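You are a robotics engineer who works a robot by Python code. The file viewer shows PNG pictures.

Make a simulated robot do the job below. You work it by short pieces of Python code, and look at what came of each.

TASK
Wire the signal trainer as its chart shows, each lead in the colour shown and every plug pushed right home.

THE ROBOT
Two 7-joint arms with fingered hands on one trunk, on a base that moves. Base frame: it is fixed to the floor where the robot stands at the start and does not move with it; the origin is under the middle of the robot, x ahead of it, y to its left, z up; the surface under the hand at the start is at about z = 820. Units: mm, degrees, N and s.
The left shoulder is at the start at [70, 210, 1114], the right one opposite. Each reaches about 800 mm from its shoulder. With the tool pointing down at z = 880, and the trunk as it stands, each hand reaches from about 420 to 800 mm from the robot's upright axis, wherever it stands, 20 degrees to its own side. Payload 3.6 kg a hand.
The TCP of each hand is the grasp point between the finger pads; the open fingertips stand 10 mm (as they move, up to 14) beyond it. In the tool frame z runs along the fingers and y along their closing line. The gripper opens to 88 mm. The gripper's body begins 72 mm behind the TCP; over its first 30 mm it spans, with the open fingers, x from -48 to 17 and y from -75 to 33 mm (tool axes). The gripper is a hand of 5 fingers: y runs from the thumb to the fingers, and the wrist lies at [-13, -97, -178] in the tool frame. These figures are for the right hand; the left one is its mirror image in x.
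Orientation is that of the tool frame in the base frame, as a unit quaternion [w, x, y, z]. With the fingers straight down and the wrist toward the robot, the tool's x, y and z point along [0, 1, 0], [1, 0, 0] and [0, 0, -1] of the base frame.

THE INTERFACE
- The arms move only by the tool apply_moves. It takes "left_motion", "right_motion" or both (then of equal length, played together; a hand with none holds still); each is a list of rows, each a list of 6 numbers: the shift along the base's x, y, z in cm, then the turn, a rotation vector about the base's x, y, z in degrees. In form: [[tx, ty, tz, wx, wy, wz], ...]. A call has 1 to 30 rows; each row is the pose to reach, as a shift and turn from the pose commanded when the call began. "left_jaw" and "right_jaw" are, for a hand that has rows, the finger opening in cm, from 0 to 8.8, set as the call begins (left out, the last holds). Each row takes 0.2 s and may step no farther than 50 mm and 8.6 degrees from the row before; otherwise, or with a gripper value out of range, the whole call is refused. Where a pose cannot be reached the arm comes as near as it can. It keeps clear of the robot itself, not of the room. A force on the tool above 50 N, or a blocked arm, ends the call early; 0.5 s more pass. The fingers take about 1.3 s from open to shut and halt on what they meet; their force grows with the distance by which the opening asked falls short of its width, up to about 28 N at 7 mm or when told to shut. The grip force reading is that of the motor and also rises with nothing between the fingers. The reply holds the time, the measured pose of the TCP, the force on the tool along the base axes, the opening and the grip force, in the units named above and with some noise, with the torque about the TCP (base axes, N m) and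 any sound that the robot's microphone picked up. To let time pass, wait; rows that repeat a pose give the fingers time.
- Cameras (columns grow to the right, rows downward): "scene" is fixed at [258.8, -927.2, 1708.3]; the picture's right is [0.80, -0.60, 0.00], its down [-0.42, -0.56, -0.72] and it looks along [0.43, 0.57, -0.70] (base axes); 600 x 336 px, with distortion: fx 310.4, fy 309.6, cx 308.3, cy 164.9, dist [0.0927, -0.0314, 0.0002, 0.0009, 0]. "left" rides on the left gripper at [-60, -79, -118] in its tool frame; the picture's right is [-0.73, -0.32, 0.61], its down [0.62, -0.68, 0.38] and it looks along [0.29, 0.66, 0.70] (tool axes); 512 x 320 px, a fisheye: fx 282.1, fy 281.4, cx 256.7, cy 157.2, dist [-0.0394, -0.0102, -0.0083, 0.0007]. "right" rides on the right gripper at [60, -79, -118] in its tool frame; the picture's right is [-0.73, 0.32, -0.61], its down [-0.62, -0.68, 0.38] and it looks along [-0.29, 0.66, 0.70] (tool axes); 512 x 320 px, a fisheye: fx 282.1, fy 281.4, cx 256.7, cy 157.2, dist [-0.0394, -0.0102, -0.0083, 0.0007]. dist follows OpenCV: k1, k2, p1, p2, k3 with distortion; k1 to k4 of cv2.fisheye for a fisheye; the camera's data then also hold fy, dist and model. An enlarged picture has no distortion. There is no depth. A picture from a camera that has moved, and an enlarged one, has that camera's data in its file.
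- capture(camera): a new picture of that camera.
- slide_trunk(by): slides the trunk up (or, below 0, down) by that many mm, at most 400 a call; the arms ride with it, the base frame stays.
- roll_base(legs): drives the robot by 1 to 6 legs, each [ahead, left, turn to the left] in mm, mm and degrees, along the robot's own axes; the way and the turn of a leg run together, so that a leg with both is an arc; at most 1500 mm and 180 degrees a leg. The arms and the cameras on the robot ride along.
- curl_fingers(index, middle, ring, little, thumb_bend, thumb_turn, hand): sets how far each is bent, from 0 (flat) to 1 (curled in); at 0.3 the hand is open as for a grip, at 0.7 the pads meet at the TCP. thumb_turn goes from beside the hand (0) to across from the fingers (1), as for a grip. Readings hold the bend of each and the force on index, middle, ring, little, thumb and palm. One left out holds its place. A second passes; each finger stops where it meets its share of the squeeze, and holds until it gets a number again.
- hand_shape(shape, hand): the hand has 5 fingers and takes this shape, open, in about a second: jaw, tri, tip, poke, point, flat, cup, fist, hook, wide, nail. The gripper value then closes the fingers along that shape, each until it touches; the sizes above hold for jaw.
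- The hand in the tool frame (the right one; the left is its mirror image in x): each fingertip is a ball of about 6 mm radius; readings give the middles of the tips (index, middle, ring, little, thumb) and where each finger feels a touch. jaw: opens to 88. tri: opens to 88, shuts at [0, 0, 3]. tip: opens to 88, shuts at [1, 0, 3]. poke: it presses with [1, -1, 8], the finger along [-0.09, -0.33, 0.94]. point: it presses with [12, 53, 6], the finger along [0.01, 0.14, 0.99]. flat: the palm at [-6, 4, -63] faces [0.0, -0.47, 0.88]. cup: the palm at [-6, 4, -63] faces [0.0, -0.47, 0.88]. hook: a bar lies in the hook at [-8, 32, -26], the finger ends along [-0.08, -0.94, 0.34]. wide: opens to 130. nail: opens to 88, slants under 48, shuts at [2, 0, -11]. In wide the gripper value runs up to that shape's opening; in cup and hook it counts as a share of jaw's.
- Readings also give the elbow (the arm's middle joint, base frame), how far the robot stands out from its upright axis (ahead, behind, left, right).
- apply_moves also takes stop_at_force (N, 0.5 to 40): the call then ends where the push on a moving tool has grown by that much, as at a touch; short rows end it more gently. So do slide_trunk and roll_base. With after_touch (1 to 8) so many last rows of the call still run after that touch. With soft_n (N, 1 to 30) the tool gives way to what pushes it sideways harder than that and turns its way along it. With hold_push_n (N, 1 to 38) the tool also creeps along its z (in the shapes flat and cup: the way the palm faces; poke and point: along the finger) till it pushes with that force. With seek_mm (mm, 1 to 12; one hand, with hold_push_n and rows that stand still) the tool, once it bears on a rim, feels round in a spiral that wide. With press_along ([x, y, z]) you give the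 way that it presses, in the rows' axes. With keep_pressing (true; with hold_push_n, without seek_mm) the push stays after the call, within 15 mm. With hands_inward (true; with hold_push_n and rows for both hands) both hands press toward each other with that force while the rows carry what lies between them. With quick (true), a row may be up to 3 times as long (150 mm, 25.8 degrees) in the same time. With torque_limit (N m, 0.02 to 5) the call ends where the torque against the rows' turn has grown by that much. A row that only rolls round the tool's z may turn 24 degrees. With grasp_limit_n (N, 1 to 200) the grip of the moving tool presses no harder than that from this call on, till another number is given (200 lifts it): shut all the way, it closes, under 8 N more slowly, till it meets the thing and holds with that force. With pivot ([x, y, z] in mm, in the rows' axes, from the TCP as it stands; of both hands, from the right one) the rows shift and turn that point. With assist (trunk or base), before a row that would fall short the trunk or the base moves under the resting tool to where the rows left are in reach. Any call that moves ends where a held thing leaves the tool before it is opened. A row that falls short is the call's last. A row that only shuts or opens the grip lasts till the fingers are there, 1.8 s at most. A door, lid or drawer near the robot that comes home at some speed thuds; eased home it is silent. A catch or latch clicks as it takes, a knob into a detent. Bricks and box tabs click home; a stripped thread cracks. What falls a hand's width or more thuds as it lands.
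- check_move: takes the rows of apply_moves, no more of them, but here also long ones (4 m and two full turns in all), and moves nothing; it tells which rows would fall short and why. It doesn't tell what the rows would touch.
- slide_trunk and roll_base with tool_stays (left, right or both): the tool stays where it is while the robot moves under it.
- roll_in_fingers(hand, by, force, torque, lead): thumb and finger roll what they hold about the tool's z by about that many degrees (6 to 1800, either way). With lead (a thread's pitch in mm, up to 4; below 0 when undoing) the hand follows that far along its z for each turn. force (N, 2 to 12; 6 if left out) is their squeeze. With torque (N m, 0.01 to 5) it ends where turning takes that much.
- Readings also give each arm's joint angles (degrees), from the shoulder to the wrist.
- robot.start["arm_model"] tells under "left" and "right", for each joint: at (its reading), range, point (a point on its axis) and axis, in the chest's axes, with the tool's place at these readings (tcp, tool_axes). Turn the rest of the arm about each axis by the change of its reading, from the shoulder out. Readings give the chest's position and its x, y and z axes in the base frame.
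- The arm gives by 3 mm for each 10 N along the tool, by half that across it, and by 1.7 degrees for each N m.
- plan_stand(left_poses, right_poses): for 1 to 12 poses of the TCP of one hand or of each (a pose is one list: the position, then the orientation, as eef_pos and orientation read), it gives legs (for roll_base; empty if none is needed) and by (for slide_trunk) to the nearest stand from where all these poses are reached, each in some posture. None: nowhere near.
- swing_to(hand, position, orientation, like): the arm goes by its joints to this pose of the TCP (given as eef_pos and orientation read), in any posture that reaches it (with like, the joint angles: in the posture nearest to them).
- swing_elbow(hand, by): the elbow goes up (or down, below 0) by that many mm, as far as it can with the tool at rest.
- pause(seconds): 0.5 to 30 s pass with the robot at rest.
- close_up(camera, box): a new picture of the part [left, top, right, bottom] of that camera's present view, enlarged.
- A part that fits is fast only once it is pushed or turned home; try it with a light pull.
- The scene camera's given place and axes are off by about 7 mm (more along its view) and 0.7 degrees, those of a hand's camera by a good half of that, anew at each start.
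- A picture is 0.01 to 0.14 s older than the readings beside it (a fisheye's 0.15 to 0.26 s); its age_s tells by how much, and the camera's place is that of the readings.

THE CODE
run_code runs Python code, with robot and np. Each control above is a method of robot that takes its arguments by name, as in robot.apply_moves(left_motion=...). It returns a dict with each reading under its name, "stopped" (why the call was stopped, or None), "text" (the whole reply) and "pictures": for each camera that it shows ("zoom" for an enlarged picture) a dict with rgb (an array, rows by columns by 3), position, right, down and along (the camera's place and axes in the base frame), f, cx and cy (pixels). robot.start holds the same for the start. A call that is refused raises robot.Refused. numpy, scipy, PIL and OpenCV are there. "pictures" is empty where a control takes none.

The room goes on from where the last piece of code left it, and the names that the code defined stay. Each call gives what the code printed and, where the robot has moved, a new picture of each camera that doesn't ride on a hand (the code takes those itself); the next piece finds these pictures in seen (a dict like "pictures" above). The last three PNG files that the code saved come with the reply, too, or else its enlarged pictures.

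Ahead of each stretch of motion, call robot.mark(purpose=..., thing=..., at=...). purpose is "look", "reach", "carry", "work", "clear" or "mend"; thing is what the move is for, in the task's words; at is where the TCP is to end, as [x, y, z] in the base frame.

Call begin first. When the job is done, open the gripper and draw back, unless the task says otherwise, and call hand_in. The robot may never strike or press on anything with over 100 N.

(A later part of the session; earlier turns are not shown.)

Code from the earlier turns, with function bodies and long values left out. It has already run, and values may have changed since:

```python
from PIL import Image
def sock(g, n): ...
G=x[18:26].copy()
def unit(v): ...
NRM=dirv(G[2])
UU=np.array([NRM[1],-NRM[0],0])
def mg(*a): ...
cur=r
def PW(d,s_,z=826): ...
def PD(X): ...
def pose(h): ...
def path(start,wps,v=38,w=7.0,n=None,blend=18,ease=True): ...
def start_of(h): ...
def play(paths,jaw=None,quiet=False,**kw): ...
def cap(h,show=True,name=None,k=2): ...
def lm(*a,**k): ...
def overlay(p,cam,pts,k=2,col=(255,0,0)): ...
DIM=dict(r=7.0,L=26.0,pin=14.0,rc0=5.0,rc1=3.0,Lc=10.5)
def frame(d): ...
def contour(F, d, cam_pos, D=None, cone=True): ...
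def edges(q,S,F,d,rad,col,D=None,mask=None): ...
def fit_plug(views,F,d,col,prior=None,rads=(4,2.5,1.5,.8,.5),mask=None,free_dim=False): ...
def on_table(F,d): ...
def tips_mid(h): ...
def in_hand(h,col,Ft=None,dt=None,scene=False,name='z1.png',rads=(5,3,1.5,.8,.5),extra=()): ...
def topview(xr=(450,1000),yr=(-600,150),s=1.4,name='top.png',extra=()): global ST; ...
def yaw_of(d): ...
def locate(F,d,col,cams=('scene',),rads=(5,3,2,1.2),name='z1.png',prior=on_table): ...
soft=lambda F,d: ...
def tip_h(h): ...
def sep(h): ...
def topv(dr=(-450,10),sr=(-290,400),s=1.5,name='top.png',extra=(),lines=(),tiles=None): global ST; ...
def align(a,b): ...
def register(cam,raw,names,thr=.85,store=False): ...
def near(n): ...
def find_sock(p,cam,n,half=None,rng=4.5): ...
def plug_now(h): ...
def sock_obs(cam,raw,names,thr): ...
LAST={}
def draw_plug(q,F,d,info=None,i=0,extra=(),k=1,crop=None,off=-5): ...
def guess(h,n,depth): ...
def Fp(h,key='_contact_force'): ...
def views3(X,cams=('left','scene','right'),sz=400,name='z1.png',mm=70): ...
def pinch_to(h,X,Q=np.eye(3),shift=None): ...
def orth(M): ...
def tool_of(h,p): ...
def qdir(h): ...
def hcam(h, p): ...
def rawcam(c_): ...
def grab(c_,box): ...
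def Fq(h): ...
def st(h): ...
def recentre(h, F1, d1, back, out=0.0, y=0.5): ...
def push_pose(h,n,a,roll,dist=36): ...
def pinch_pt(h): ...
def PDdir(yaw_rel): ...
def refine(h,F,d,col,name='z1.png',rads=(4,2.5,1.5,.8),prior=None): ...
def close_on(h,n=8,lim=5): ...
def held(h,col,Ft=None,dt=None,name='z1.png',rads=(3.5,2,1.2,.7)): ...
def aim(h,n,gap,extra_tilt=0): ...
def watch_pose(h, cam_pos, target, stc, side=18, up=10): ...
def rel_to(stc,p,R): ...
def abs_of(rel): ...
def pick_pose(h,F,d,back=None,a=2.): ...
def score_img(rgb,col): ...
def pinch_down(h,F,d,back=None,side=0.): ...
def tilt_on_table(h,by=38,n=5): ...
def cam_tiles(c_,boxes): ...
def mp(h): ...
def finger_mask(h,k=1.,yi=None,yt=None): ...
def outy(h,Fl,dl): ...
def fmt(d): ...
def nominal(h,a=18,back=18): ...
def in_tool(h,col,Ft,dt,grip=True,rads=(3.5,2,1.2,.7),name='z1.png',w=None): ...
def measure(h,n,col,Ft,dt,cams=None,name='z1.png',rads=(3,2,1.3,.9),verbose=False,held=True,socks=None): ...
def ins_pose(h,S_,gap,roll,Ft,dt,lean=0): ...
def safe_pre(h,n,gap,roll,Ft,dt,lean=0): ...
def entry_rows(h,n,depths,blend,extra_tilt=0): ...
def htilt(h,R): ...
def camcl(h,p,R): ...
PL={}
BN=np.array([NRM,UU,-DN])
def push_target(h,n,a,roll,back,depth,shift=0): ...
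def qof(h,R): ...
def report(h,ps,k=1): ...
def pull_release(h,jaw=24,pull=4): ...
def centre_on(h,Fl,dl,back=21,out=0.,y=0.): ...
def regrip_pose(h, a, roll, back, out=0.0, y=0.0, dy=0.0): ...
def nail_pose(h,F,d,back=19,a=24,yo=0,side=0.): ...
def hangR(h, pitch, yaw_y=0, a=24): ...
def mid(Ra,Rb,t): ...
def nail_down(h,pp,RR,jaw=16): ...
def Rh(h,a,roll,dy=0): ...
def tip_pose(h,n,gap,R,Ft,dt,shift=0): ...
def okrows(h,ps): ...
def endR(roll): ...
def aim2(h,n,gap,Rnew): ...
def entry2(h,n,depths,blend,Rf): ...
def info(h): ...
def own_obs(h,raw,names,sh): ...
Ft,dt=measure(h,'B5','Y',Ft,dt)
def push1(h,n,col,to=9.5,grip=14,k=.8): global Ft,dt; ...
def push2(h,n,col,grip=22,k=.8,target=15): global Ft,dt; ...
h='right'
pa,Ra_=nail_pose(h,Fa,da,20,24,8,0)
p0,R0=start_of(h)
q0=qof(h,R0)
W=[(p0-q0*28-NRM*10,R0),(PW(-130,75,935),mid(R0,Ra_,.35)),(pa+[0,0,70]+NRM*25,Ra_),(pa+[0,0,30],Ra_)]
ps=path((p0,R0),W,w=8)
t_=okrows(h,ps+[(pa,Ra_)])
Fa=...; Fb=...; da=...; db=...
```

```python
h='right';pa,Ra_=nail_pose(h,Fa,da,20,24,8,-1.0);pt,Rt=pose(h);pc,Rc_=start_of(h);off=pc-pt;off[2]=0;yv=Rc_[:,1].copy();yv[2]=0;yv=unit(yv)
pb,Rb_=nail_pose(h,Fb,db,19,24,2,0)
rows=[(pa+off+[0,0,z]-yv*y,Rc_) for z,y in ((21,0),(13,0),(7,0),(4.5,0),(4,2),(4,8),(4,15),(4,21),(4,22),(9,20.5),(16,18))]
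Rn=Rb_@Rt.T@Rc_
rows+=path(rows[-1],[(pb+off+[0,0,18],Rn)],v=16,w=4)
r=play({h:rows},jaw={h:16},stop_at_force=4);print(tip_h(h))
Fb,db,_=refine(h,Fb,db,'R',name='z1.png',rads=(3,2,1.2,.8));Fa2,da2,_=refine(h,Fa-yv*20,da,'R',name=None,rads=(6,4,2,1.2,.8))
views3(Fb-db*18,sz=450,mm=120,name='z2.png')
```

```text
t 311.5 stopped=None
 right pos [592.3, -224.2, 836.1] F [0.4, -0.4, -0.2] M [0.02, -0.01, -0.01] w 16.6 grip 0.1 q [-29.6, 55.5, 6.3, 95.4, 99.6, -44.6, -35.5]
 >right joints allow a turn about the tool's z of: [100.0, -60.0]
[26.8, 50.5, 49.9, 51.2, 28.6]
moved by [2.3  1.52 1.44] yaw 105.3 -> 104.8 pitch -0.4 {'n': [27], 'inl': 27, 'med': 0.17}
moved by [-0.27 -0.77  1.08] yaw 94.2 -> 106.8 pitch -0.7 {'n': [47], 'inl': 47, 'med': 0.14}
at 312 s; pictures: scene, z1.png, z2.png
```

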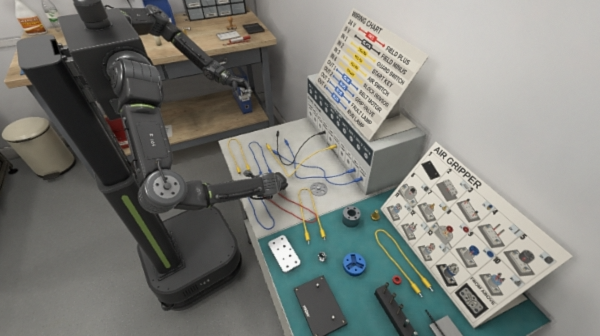

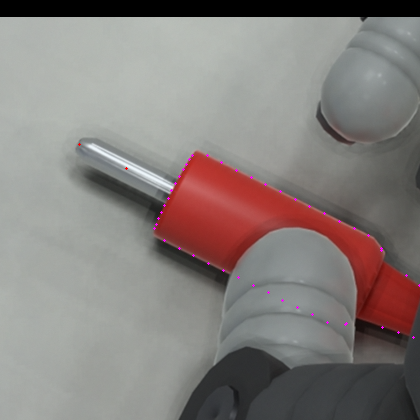

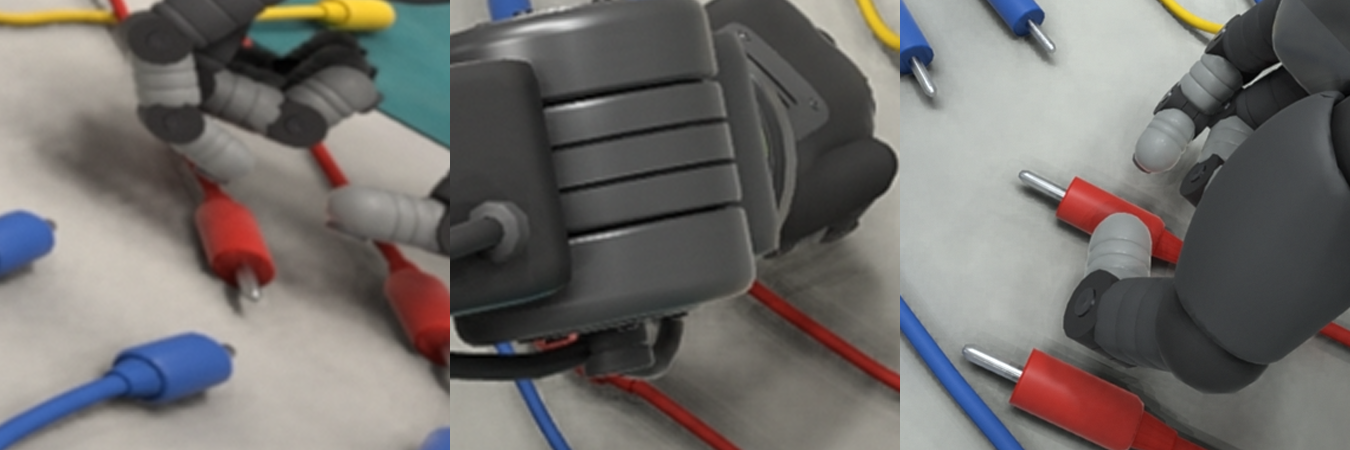

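```python
h='right';pp,RR=nail_pose(h,Fb,db,19.5,24,3,0)
for ro in (40,50,56,62,68): print(ro,[lm(h,*tip_pose(h,'B1',g,Rh(h,a,ro,2),*nominal(h,a,19))) for a,g in ((22,9),(27,-20))])
for P_ in (PW(-235,255,1110),PW(-235,275,1305),PW(-300,95,1305),PW(-150,-45,1040)):
    print(PD(P_).round())
    for pit in (45,60,75,90):
        print(' ',pit,[(yy,lm(h,P_,hangR(h,pit,yy),step=15)) for yy in (-20,-5,10,25,40)])
```

```text
40 [18, 20]
50 [23, 25]
56 [27, 28]
62 [31, 33]
68 [38, 38]
[-235.  255. 1110.]
  45 [(-20, 21), (-5, 8), (10, -1), (25, -1), (40, -1)]
  60 [(-20, 20), (-5, 3), (10, -1), (25, -1), (40, -1)]
  75 [(-20, 13), (-5, -1), (10, -1), (25, -1), (40, -1)]
  90 [(-20, 13), (-5, -1), (10, -1), (25, -1), (40, -1)]
[-235.  275. 1305.]
  45 [(-20, 9), (-5, -1), (10, -1), (25, -1), (40, -1)]
  60 [(-20, 16), (-5, -1), (10, -1), (25, -1), (40, -1)]
  75 [(-20, 16), (-5, 2), (10, -1), (25, -1), (40, -1)]
  90 [(-20, 18), (-5, 5), (10, -1), (25, -1), (40, -1)]
[-300.   95. 1305.]
  45 [(-20, 12), (-5, 12), (10, 9), (25, -1), (40, -1)]
  60 [(-20, 11), (-5, 19), (10, 14), (25, -1), (40, -1)]
  75 [(-20, 11), (-5, 22), (10, 15), (25, 1), (40, -1)]
  90 [(-20, 10), (-5, 20), (10, 17), (25, 3), (40, -1)]
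[-150.  -45. 1040.]
  45 [(-20, 29), (-5, 39), (10, 35), (25, 18), (40, 4)]
  60 [(-20, 35), (-5, 40), (10, 27), (25, 12), (40, -1)]
  75 [(-20, 42), (-5, 33), (10, 21), (25, 6), (40, -1)]
  90 [(-20, 34), (-5, 27), (10, 14), (25, 0), (40, -1)]
at 312 s; pictures: none, as the robot has not moved
```

```python
def grab_plug(h,pp,RR,col,jaw=16,a=24,back=19):
    global Ft,dt
    r=nail_down(h,pp,RR,jaw)
    th=tip_h(h)
    if th[0]>10.5 or th[4]>12.5: print('too high');return False
    close_on(h,6,5)
    p0,R0=start_of(h);r=play({h:[(p0+[0,0,z],R0) for z in (5,13,21)]},quiet=True);st(h)
    Ft,dt=in_tool(h,col,*nominal(h,a,back));return True
h='right';robot.mark(purpose='reach',thing='red lead for FIELD PLUS',at=[float(x) for x in pp])
grab_plug(h,pp,RR,'R')
Rt1=hangR(h,85,-22)
W1=[(PW(-278,165,935),hangR(h,26,12)),(PW(-240,240,1110),hangR(h,62,-18)),(PW(-235,265,1305),Rt1)]
psa=path(start_of(h),W1,v=40,w=8);top2=PW(-300,95,1305);Rt2=hangR(h,75,-5)
psx=[(W1[-1][0]+(top2-W1[-1][0])*t,mid(Rt1,Rt2,t)) for t in np.r_[np.arange(1,7)/6.5,1]]
print(len(psa),okrows(h,psa+psx))
```

```text
tips [6.7, 30.4, 29.8, 31.1, 7.2] [None, None, None, None, [-1.3, -12.4, -4.8]] True [0.1, -1.0, 0.8]
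t 316.1 F(n,q,y) [-0.2  2.6 -0.2] ff [4.5, 6.4] grip 5.3 [[2.5, 7.5, -10.8], [2.0, -11.6, -12.3]] [[3.1, 4.8, -11.0], [0.7, -8.8, -8.7]] [] 
tips [7.0, 8.1]
t 317.2 F(n,q,y) [-0.6  0.  -0.6] ff [2.9, 3.0] grip 3.0 [[3.1, 9.5, -10.9], [2.0, -11.6, -12.3]] [[2.7, 3.7, -10.1], [2.2, -6.8, -11.3]] [] 
hand cam: tilt 23.4 back 16.7 out 0.6 y -1.0 dy -1.4 {'n': [27], 'inl': 27, 'med': 0.1}
17 ok
at 317 s; pictures: scene, z1.png
```

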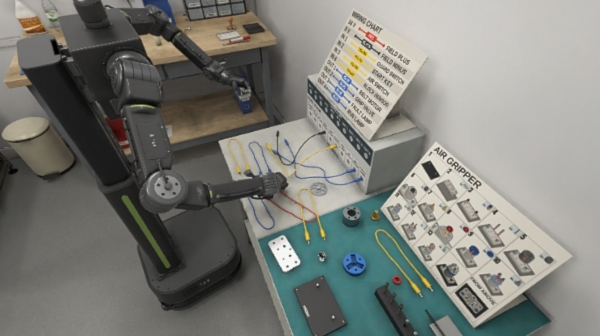

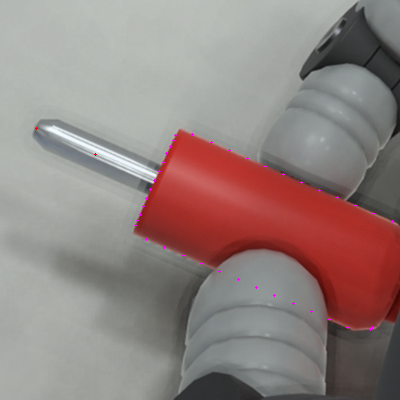

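```python
h='right';roll=60;pre=tip_pose(h,'B1',9,Rh(h,25,roll,2),Ft,dt,BN.T@[-3,0,0])
robot.mark(purpose='carry',thing='red lead to FIELD PLUS',at=[float(x) for x in pre[0]])
r=play({h:psa})
Image.fromarray(rawcam('scene')['rgb'][60:300,150:450]).resize((900,720),Image.LANCZOS).save('z1.png');cap('left')
```

```text
t 321.2 stopped=None
 right pos [629.5, -405.4, 1304.3] F [0.3, -0.4, 0.3] M [0.0, -0.02, 0.02] w 6.0 grip 3.2 q [-24.0, 52.1, 61.7, 91.0, 141.3, -53.8, 33.6]
 >right_touch: [[2.9, 5.0, -9.5], -, -, -, [1.9, -6.7, -11.0]]
 >right joints allow a turn about the tool's z of: [60.0, -80.0]
at 323 s; pictures: scene, z1.png, left.png
```

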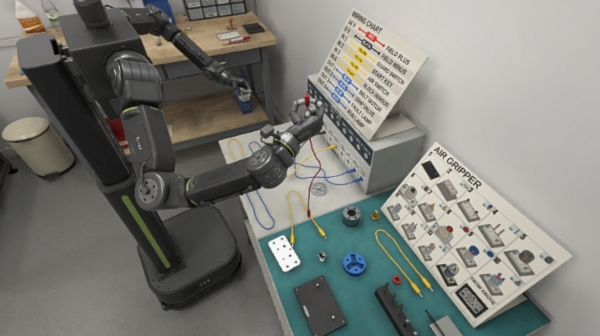

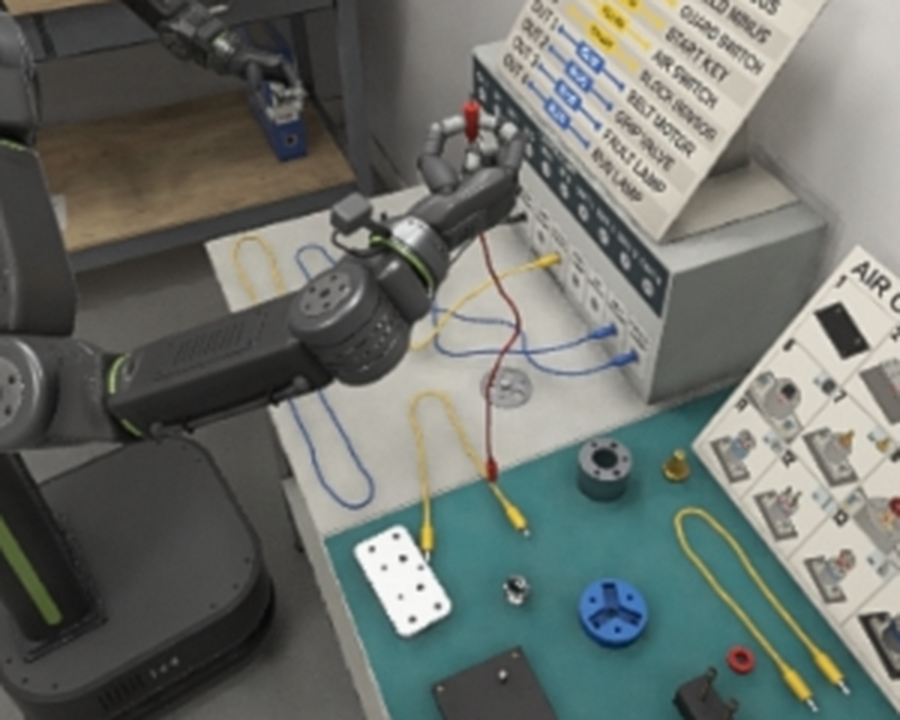

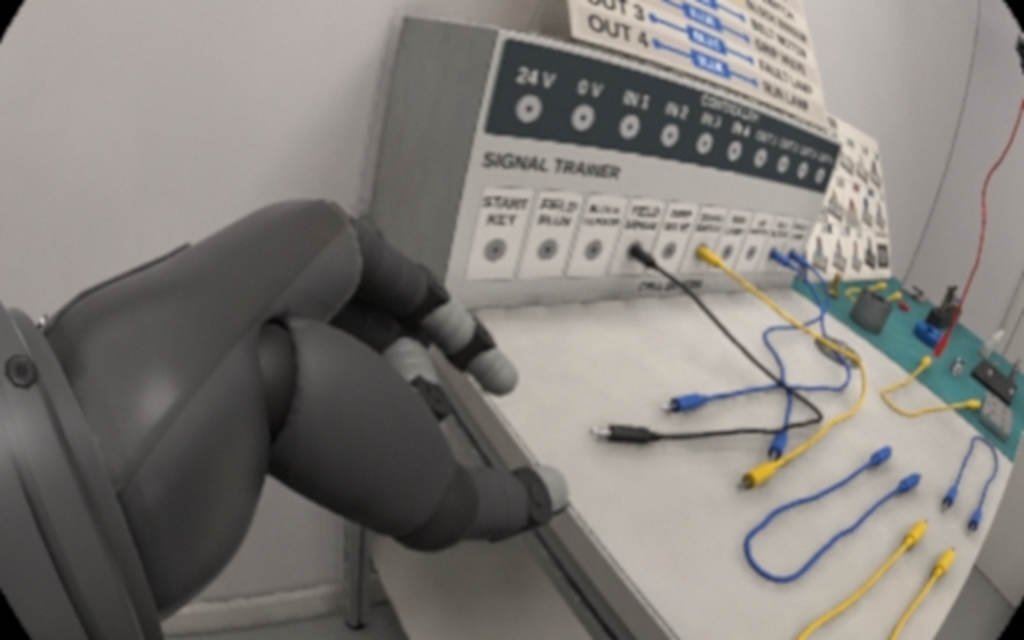

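```python
h='right';Ra=hangR(h,52,0)
W2=[(PW(-298,93,1266),mid(Rt2,Ra,.25)),(PW(-220,72,1185),Ra),(PW(-150,-40,1040),mid(Ra,pre[1],.5)),(pre[0]-NRM*30+UU*18+[0,0,24],pre[1]),pre]
psb=path((top2,Rt2),W2,v=40,w=8);print(len(psb));t_=okrows(h,psx+psb+[(pre[0]+NRM*25,Rh(h,28,roll,2))]);print(t_)
if t_=='ok':
    r=play({h:psx+psb})
    LAST['shift']=BN.T@[-3,0,0];LAST['h']=h
    Ft,dt=in_tool(h,'R',Ft,dt,name=None)
    Ft,dt=measure(h,'B1','R',Ft,dt,verbose=True);info(h);topv()
```

```text
18
ok
t 331.2 stopped=None
 right pos [911.0, -4.0, 864.0] F [0.4, 0.0, 0.4] M [-0.02, 0.02, 0.01] w 5.6 grip 3.0 q [35.9, 15.8, -27.1, 61.5, 38.0, -62.2, 129.2]
 >right_touch: [[2.2, 4.9, -10.0], -, -, -, [1.4, -6.7, -10.9]]
 >right joints allow a turn about the tool's z of: [40.0, -130.0]
hand cam: tilt 23.9 back 17.6 out 1.3 y 0.3 dy -6.1 {'n': [28], 'inl': 28, 'med': 0.23}
right B0 0.96(-0.1,0.1) B1 0.96(0.1,-0.1) B2 0.97(-0.0,0.0)
scene B0 0.97(0.0,-0.1) B1 0.94(0.1,0.2) B2 0.96(0.0,0.0) T0 0.95(-0.1,-0.0) T1 0.90(0.1,-0.3) T2 0.93(0.1,-0.2) T3 0.94(0.1,-0.1)
left B0 0.99(-0.4,0.7) B1 0.97(-0.1,1.1) T0 0.98(-0.2,0.9) T1 0.98(0.0,1.3) T2 0.97(-0.2,1.4) T3 0.97(-0.2,1.8)
B1 tip(n,right,up) [-10.9  -1.6  -1. ] sd 0.2 dir -3.5 7.8 | tilt 23.7 back 17.2 out 0.2 y -0.0 dy -6.3 | shift [-4.3 -0.7 -0.1] [21, 19, 38] [3, 7, 6] med 0.27
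hand tilt/dy [24.5  2.2] cam 36 q [35.9, 15.8, -27.1, 61.5, 38.0, -62.2, 129.2]
at 355 s; pictures: scene, z1.png, top.png
```

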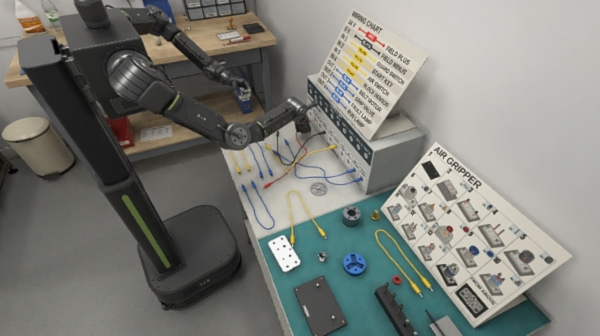

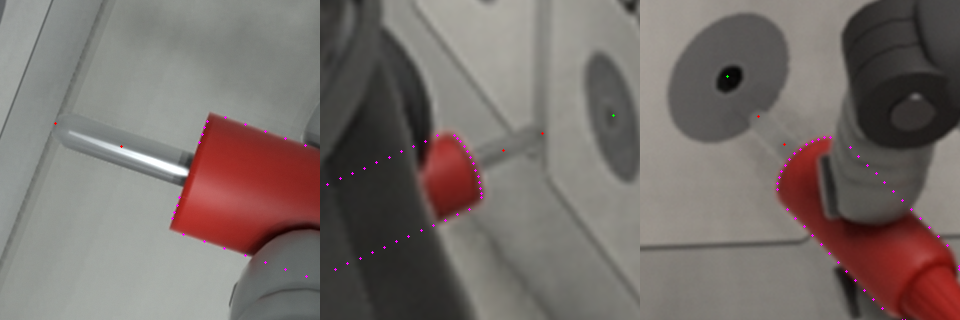

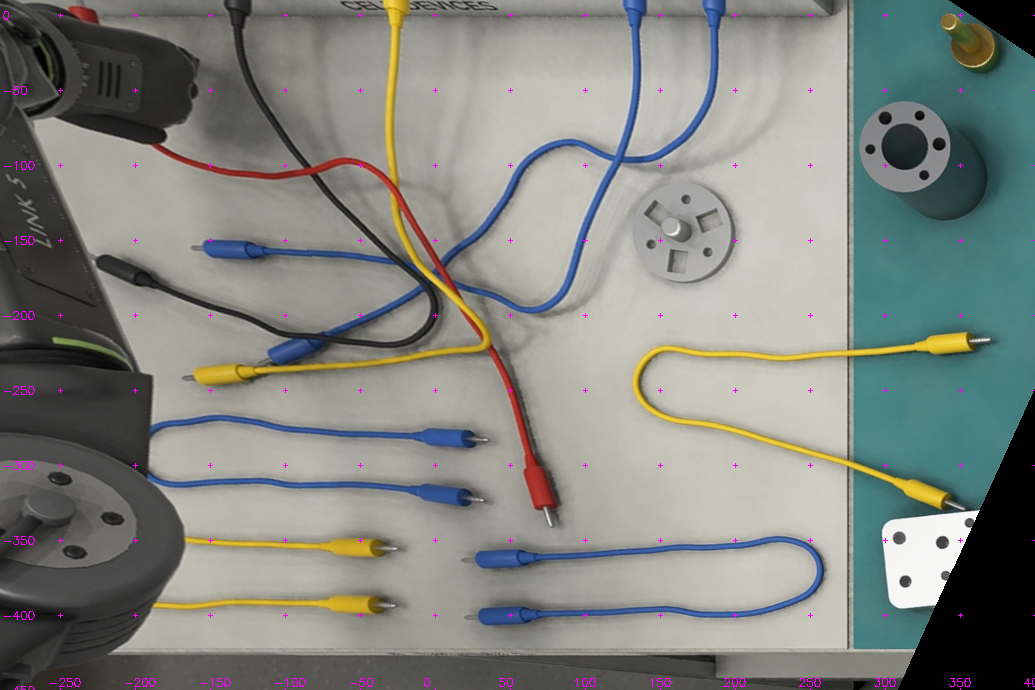

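```python
h='right';robot.mark(purpose='work',thing='red lead plug into FIELD PLUS',at=[float(x) for x in (sock(G,'B1')-NRM*20)])
tg=aim2(h,'B1',2.2,Rh(h,25,roll,-1));r=play({h:path(start_of(h),[tg],v=5,w=3,n=3)},quiet=True)
Ft,dt=measure(h,'B1','R',Ft,dt);info(h)
```

```text
B1 tip(n,right,up) [-1.2 -0.7  0.3] sd 0.2 dir -3.6 5.8 | tilt 25.7 back 17.3 out 0.8 y -0.8 dy -7.8 | shift [-3.7 -0.4 -1. ] [26, 19, 38] [3, 5, 5] med 0.25
hand tilt/dy [25.5 -1.1] cam 24 q [38.7, 14.5, -26.8, 57.5, 37.8, -63.7, 130.7]
at 373 s; pictures: scene, z1.png
```

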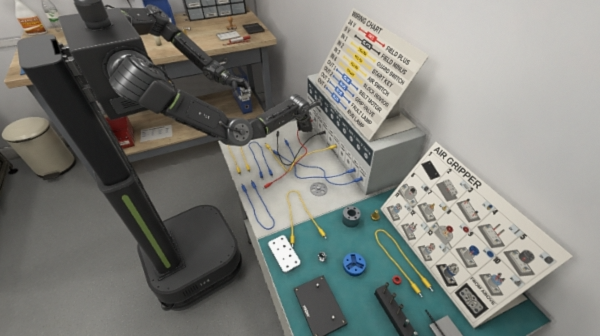

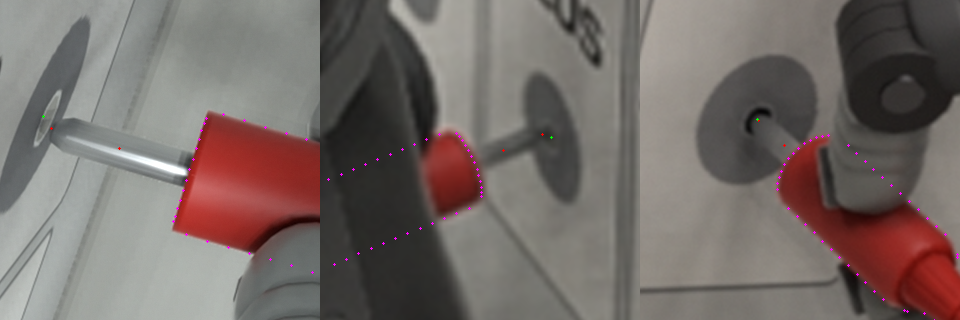

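```python
h='right'
r=play({h:entry2(h,'B1',[-.5,1.3,2.5,3.3,4.2],[0,0,.4,.8,1.05],Rh(h,27,roll,2))},stop_at_force=4,quiet=True);st(h)
Ft,dt=guess(h,'B1',3.2);Ft,dt=measure(h,'B1','R',Ft,dt,socks=['B0','B1','B2','T1']);info(h)
```

```text
t 378.2 F(n,q,y) [-2.6 -0.   1.1] ff [3.7, 3.3] grip 4.6 [[2.4, 8.3, -10.1], [2.1, -10.4, -11.1]] [[0.8, 4.1, -5.2], [2.0, -7.0, -7.1]] [] 
B1 tip(n,right,up) [-0.2 -6.5  0.7] sd 0.2 dir -7.8 4.3 | tilt 31.5 back 13.7 out 4.0 y -1.1 dy -5.9 | shift [-4.7 -0.2 -2. ] [23, 14, 40] [3, 2, 2] med 0.26
hand tilt/dy [26.8  1.7] cam 26 q [38.2, 14.5, -26.7, 57.9, 36.9, -60.8, 129.8]
at 378 s; pictures: scene, z1.png
```

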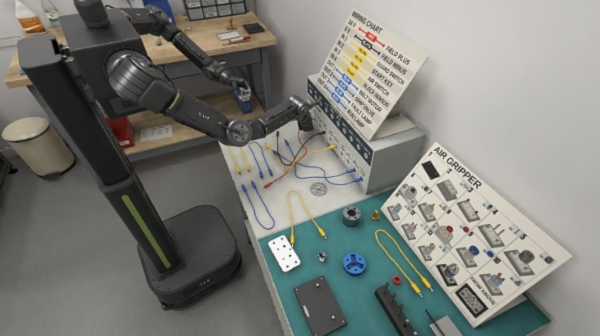

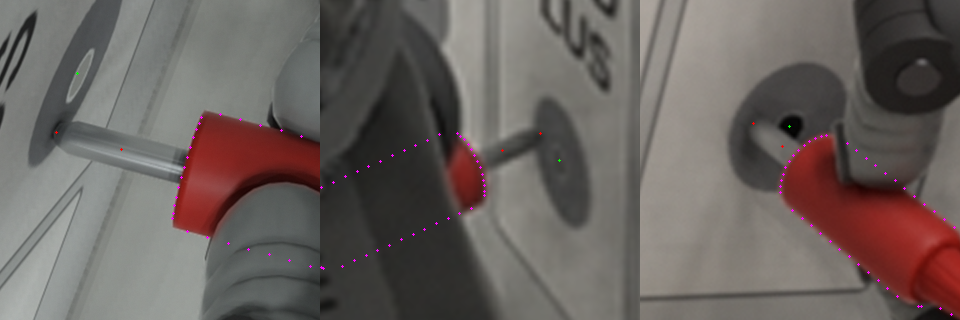

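```python
h='right';robot.mark(purpose='mend',thing='red lead plug into FIELD PLUS',at=[float(x) for x in (sock(G,'B1')-NRM*20)])
p0,R0=start_of(h);tg=aim2(h,'B1',3.5,Rh(h,30,roll,-2))
r=play({h:[(p0-NRM*2.5,R0)]+path((p0-NRM*3.5,R0),[tg],v=5,w=3,n=3)},quiet=True);st(h)
Ft,dt=measure(h,'B1','R',Ft,dt,socks=['B0','B1','B2','T1']);info(h)
```

```text
t 379.4 F(n,q,y) [ 0.5 -0.6  1.7] ff [3.5, 2.9] grip 2.6 [[2.4, 8.3, -10.1], [2.1, -10.4, -11.1]] [[0.0, 3.3, -5.4], [1.2, -6.6, -7.8]] [] 
B1 tip(n,right,up) [-2.5 -0.6  2.9] sd 0.2 dir -3.1 5.0 | tilt 30.4 back 13.8 out 3.8 y -0.9 dy -7.5 | shift [-4.9 -0.6 -2. ] [23, 18, 39] [3, 2, 2] med 0.27
hand tilt/dy [30.1 -1.6] cam 31 q [36.9, 14.6, -26.2, 61.0, 33.6, -63.0, 136.5]
at 383 s; pictures: scene, z1.png
```

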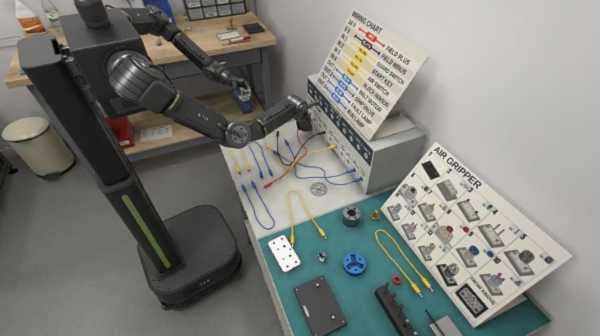

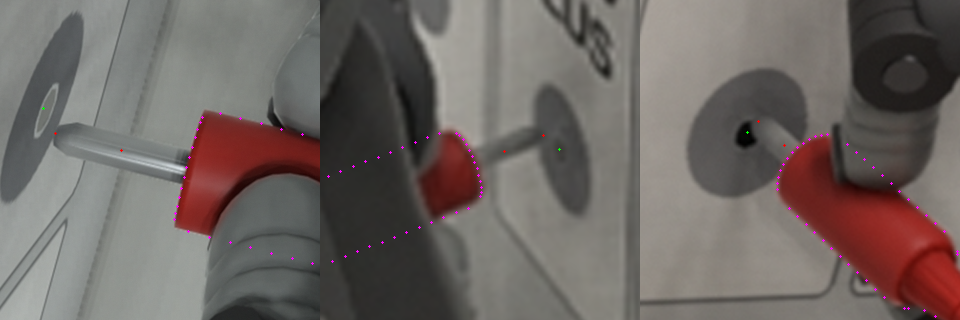

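```python
def few(n):
    i=int(n[1]);return [n[0]+str(j) for j in range(max(0,i-1),min(10,i+2))]+[('T' if n[0]=='B' else 'B')+str(i)]
def home_in(h,n,col,gap=1.6,tol=.65,tries=3):
    global Ft,dt
    for k in range(tries):
        e=LAST['err']
        if np.hypot(e[1],e[2])<tol and e[0]>-3.2: return True
        p0,R0=start_of(h);mv=BN.T@np.array([-gap-e[0] if abs(-gap-e[0])>.8 else 0,-e[1],-e[2]])
        r=play({h:[(p0+mv*.6,R0),(p0+mv,R0)]},quiet=True)
        Ft,dt=measure(h,n,col,Ft,dt,socks=few(n))
    e=LAST['err'];return np.hypot(e[1],e[2])<tol
ok=home_in('right','B1','R');print(ok)
if ok:
    r=play({h:entry2(h,'B1',[-.3,1.3,2.5,3.3,4.2],[0,0,.3,.7,1.0],Rh(h,29,roll,0))},stop_at_force=2.5,quiet=True);st(h)
    Ft,dt=guess(h,'B1',3.2);Ft,dt=measure(h,'B1','R',Ft,dt,socks=few('B1'));info(h)
```

```text
B1 tip(n,right,up) [-1.8 -1.5 -0.3] sd 0.3 dir -4.4 5.2 | tilt 31.3 back 14.0 out 5.2 y -1.2 dy -8.3 | shift [-5.1 -0.5 -1. ] [23, 17, 40] [3, 3, 2] med 0.33
B1 tip(n,right,up) [-2.  -1.2 -1.2] sd 0.2 dir -4.3 5.1 | tilt 31.3 back 14.0 out 4.7 y -1.3 dy -8.2 | shift [-4.4 -0.2 -1.9] [23, 17, 40] [3, 2, 3] med 0.34
B1 tip(n,right,up) [-2.2  0.3 -0.9] sd 0.2 dir -4.3 5.1 | tilt 31.6 back 13.8 out 4.4 y -1.3 dy -8.2 | shift [-5.5 -1.1 -0.8] [23, 17, 40] [3, 1, 3] med 0.31
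False
at 385 s; pictures: scene, z1.png
```

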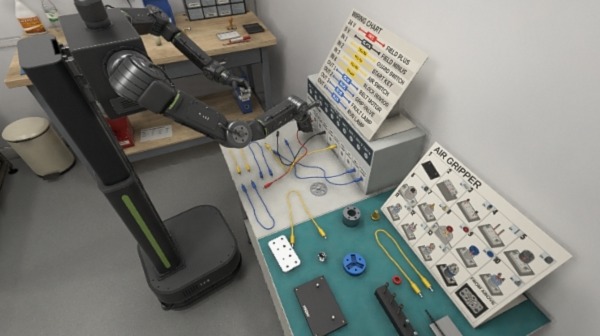

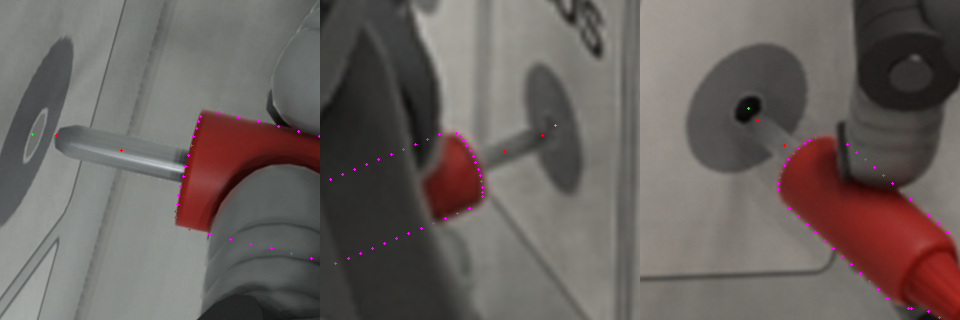

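```python
h='right'
r=play({h:entry2(h,'B1',[-1,.3,1.6,2.7,3.6,4.5],[0,0,0,.3,.7,1.0],Rh(h,29,roll,0))},stop_at_force=2.5,quiet=True);st(h)
Ft,dt=guess(h,'B1',3.2);Ft,dt=measure(h,'B1','R',Ft,dt,socks=few('B1'));info(h)
```

```text
t 386.7 F(n,q,y) [-1.3 -1.   0.2] ff [3.1, 2.5] grip 3.2 [[2.4, 8.3, -10.1], [2.1, -10.4, -11.1]] [[-0.4, 4.5, -5.2], [-1.4, -6.6, -5.6]] [] 
B1 tip(n,right,up) [2.7 0.1 0. ] sd 0.2 dir -2.3 -4.4 | tilt 33.2 back 12.1 out 5.2 y -1.8 dy 2.4 | shift [-3.1 -0.3 -0.3] [20, 14, 40] [3, 3, 2] med 0.23
hand tilt/dy [29.  -0.2] cam 24 q [38.8, 15.3, -27.9, 58.2, 36.5, -61.3, 133.7]
at 387 s; pictures: scene, z1.png
```

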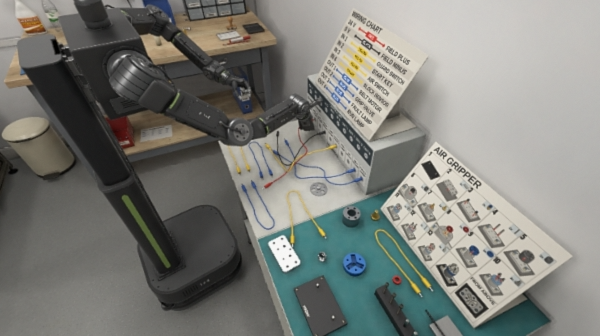

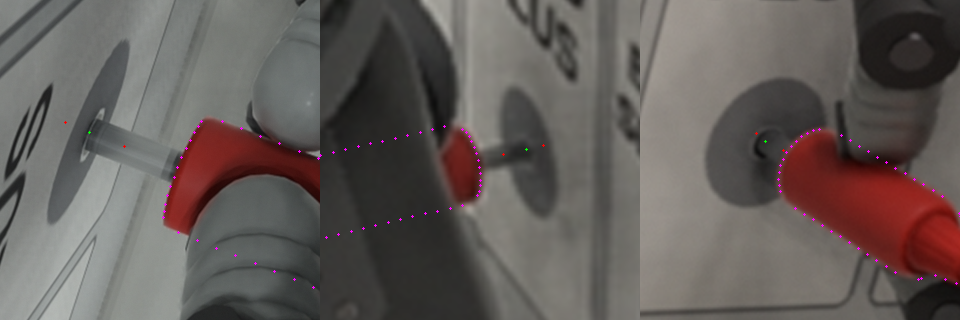

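```python
def push1(h,n,col,to=9.5,grip=14,k=.8):
    global Ft,dt
    p0,R0=start_of(h);d=LAST['d'];x0=LAST['err'][0];lat=(d-NRM*(d@NRM))*(LAST['o']['back']+DIM['pin']-1)*k;L=to-x0
    r=play({h:[(p0+lat*a+NRM*L*b,R0) for a,b in ((.5,.03),(1,.12),(1,.3),(1,.55),(1,.8),(1,1))]},jaw={h:0},grasp_limit_n=grip,quiet=True);st(h)
    Ft,dt=guess(h,n,to-2.5);Ft,dt=measure(h,n,col,Ft,dt,socks=few(n))
push1('right','B1','R',10,11,.9)
```

```text
t 388.7 F(n,q,y) [-2.9 -1.5  1. ] ff [10.3, 9.2] grip 10.9 [[2.4, 8.3, -10.1], [1.6, -10.9, -11.8]] [[-2.0, 4.3, -5.4], [-1.1, -7.1, -5.6]] [] 
B1 tip(n,right,up) [ 5.6 -0.4  0.2] sd 0.3 dir 0.5 0.7 | tilt 28.2 back 7.6 out 6.0 y -1.8 dy -0.5 | shift [-4.7 -0.1 -0.4] [11, 5, 41] [2, 2, 2] med 0.39
at 389 s; pictures: scene, z1.png
```

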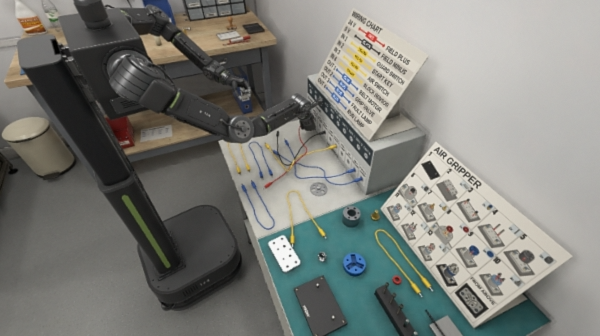

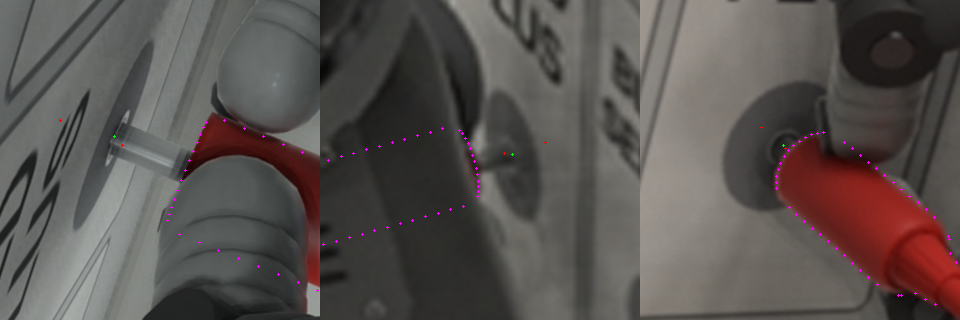

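```python
h='right';p0,R0=start_of(h)
LAST['d']=NRM.copy();tg=regrip_pose(h,26,roll,21,out=-.2,y=0,dy=2);tg=(tg[0]-NRM*1.0,tg[1])
r=play({h:[(p0-NRM*1.0,R0)]*2+path((p0-NRM*1.0,R0),[tg],v=6,w=3,n=3)},jaw={h:17},quiet=True);st(h)
Ft,dt=guess(h,'B1',5.6);Ft,dt=measure(h,'B1','R',Ft,dt,socks=few('B1'),held=False);info(h)
```

```text
t 390.4 F(n,q,y) [ 0.5 -0.8  1.1] ff [0.0, 0.1] grip 0.0 [[2.2, 14.9, -10.3], [1.7, -15.1, -11.6]] [] [] 
B1 tip(n,right,up) [ 6.1 -0.2 -0.1] sd 0.3 dir -1.5 4.6 | tilt 24.7 back 21.6 out 0.4 y 2.9 dy -2.5 | shift [-4.7  1.  -0.9] [32, 25, 40] [3, 3, 2] med 0.29
hand tilt/dy [25.7  2.3] cam 27 q [38.3, 15.2, -28.1, 58.3, 38.2, -60.9, 129.5]
at 391 s; pictures: scene, z1.png
```

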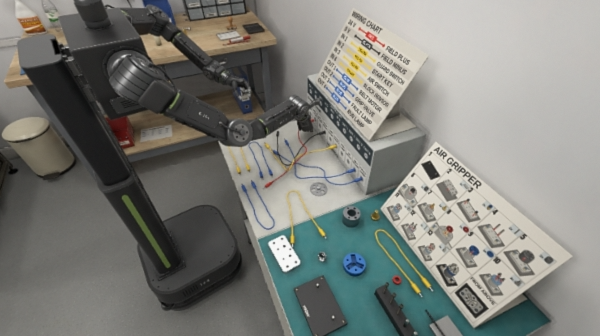

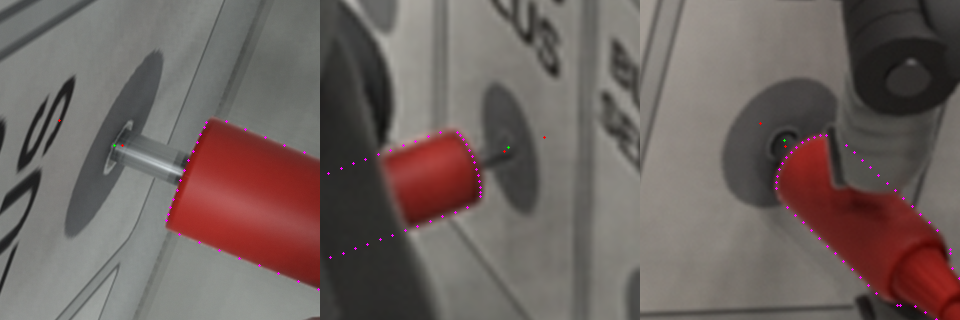

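```python
h='right';p0,R0=start_of(h);tg=(p0+qdir(h)*.6+pose(h)[1][:,1]*.5,R0)
robot.mark(purpose='work',thing='red lead plug into FIELD PLUS',at=[float(x) for x in (sock(G,'B1')-NRM*20)])
r=play({h:[tg]*4},jaw={h:0},grasp_limit_n=14,quiet=True);st(h)
Ft,dt=guess(h,'B1',6);Ft,dt=measure(h,'B1','R',Ft,dt,socks=few('B1'))
def push2(h,n,col,grip=22,k=.8,target=15):
    global Ft,dt
    p0,R0=start_of(h);d=LAST['d'];x0=LAST['err'][0];lat=(d-NRM*(d@NRM))*(LAST['o']['back']+DIM['pin']-3)*k;L=13.5-x0+(target+Fq(h)[0])/2.3+1.2
    r=play({h:[(p0+lat*a+NRM*L*b,R0) for a,b in ((.6,.03),(1,.12),(1,.3),(1,.5),(1,.7),(1,.87),(1,1))]},jaw={h:0},grasp_limit_n=grip,quiet=True);st(h)
    Ft,dt=guess(h,n,13);Ft,dt=measure(h,n,col,Ft,dt,socks=few(n));info(h)
if abs(LAST['o']['out'])<1.5: push2(h,'B1','R')
```

```text
t 392.4 F(n,q,y) [-0.9 -0.4  0.2] ff [12.8, 10.4] grip 14.5 [[4.6, 8.2, -10.8], [2.4, -9.9, -12.9]] [[5.3, 5.4, -10.0], [3.2, -6.5, -12.9]] [] 
B1 tip(n,right,up) [ 6.  -0.1 -0.1] sd 0.2 dir -1.3 2.6 | tilt 25.4 back 22.6 out -1.4 y -0.0 dy -0.9 | shift [-4.5 -0.6 -1.1] [28, 26, 37] [3, 3, 2] med 0.26
t 394.2 F(n,q,y) [-13.4  -2.1   1.3] ff [22.7, 20.0] grip 22.2 [[2.8, 8.4, -10.7], [0.2, -8.5, -12.6]] [[2.5, 6.1, -10.0], [0.4, -5.9, -12.7]] ['heard: snap'] 
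B1 tip(n,right,up) [13.6  0.2  0.1] sd 0.2 dir 0.8 2.0 | tilt 24.0 back 19.5 out -0.6 y 0.3 dy 0.6 | shift [-5.   0.  -1.6] [29, 22, 36] [2, 2, 2] med 0.22
hand tilt/dy [25.6  2. ] cam 16 q [41.4, 13.5, -27.8, 52.0, 39.0, -59.5, 126.9]
at 394 s; pictures: scene, z1.png
```

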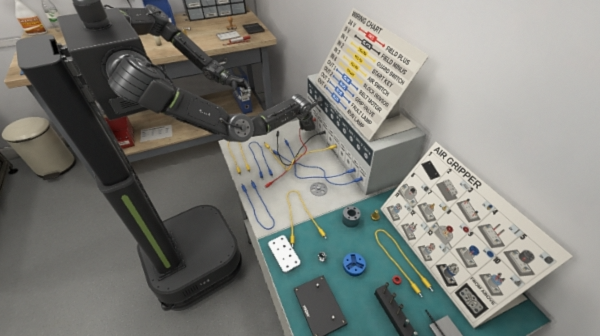

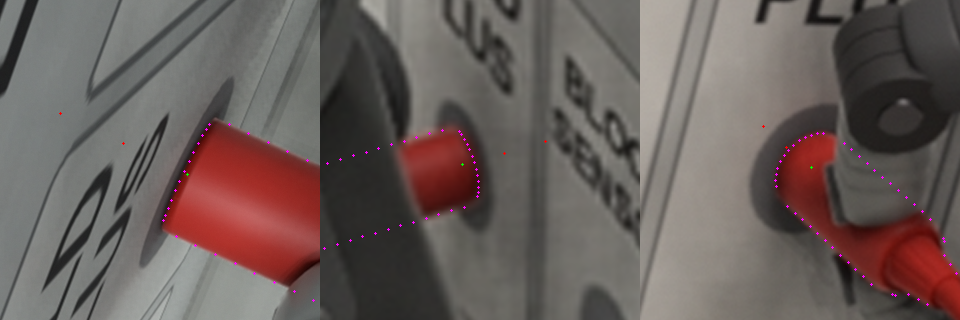

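```python
h='right';pull_release(h,20,6)
F,d=PL['B4a'];pp,RR=nail_pose(h,F,d,20.5,24,4,0);print(lm(h,pp,RR),lm(h,pp+[0,0,30],RR))
for P_ in (PW(-380,100,935),PW(-360,140,1110),PW(-350,150,1305),PW(-200,80,1110)):
    print(PD(P_).round())
    for pit in (20,45,60,75,90):
        print(' ',pit,[(yy,lm(h,P_,hangR(h,pit,yy),step=15)) for yy in (-35,-20,-5,10)])
for ro in (35,42,50,56,62): print(ro,[lm(h,*tip_pose(h,'B6',g,Rh(h,a,ro,2),*nominal(h,a,19))) for a,g in ((22,9),(27,-20))])
p0,R0=start_of(h);q0=qof(h,R0)
W=[(p0-q0*26-NRM*8+[0,0,6],R0),(PW(-130,-90,975),mid(R0,RR,.3)),(pp+[0,0,85]+NRM*30-UU*10,RR),(pp+[0,0,26],RR)]
ps=path((p0,R0),W,w=8);print(len(ps));report(h,ps,2);t_=okrows(h,ps+[(pp,RR)]);print(t_)
```

```text
pull 1.0 N [22.1, 18.9]
24 21
[-380.  100.  935.]
  20 [(-35, 11), (-20, 17), (-5, 15), (10, 13)]
  45 [(-35, 20), (-20, 21), (-5, 16), (10, 15)]
  60 [(-35, 19), (-20, 21), (-5, 13), (10, 4)]
  75 [(-35, 18), (-20, 14), (-5, 6), (10, -1)]
  90 [(-35, 10), (-20, 5), (-5, -1), (10, -1)]
[-360.  140. 1110.]
  20 [(-35, -1), (-20, 8), (-5, 7), (10, 5)]
  45 [(-35, 8), (-20, 17), (-5, 11), (10, 3)]
  60 [(-35, 14), (-20, 17), (-5, 13), (10, 6)]
  75 [(-35, 20), (-20, 18), (-5, 8), (10, -1)]
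  90 [(-35, 24), (-20, 17), (-5, 9), (10, -1)]
[-350.  150. 1305.]
  20 [(-35, -1), (-20, -1), (-5, -1), (10, -1)]
  45 [(-35, -1), (-20, -1), (-5, -1), (10, -1)]
  60 [(-35, 7), (-20, 15), (-5, 13), (10, 1)]
  75 [(-35, 6), (-20, 17), (-5, 14), (10, 2)]
  90 [(-35, 5), (-20, 15), (-5, 17), (10, 5)]
[-200.   80. 1110.]
  20 [(-35, 11), (-20, 20), (-5, 30), (10, 20)]
  45 [(-35, 16), (-20, 26), (-5, 36), (10, 18)]
  60 [(-35, 20), (-20, 31), (-5, 28), (10, 16)]
  75 [(-35, 26), (-20, 36), (-5, 21), (10, 8)]
  90 [(-35, 32), (-20, 33), (-5, 22), (10, 9)]
35 [29, 33]
42 [32, 35]
50 [38, 41]
56 [38, 39]
62 [35, 32]
18
[(39, 15, 29), (82, 55, 28), (125, 98, 32), (128, 138, 31), (117, 181, 24), (109, 225, 18), (100, 273, 15), (88, 323, 14), (41, 355, 21)]
ok
at 396 s; pictures: scene
```

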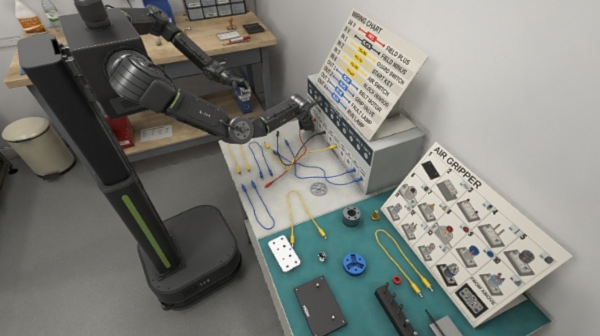

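```python
def pull_release(h,jaw=20,pull=4):
    p0,R0=start_of(h);f=-Fq(h)[0];b=(f+pull)/2.1+1.6
    r=play({h:[(p0-NRM*b*.55,R0),(p0-NRM*b,R0),(p0-NRM*b,R0)]},quiet=True);f=np.array(cur[h+'_contact_force'])@NRM;print('pull %.1f N'%f,cur[h+'_finger forces'][::4])
    p0,R0=start_of(h);r=play({h:[(p0,R0)]*2},jaw={h:jaw},quiet=True)
robot.mark(purpose='reach',thing='blue lead for RUN LAMP',at=[float(x) for x in pp])
r=play({h:ps},jaw={h:18})
F2,d2,_=refine(h,F,d,'B',name='z1.png')
views3(sock(G,'B1')-NRM*12,cams=('left','scene'),sz=400,mm=60,name='z2.png');topv()
```

```text
t 400.3 stopped=None
 right pos [508.8, -164.4, 840.6] F [0.3, 0.1, 0.2] M [0.0, -0.01, 0.0] w 17.5 grip 0.2 q [-15.5, 90.5, -57.4, 120.3, -64.5, -24.4, 162.6]
 >right joints allow a turn about the tool's z of: [120.0, 0.0]
moved by [-1.3   0.68 -1.4 ] yaw 81.8 -> 81.8 pitch 0.1 {'n': [25], 'inl': 25, 'med': 0.41}
at 400 s; pictures: scene, z1.png, z2.png, top.png
```

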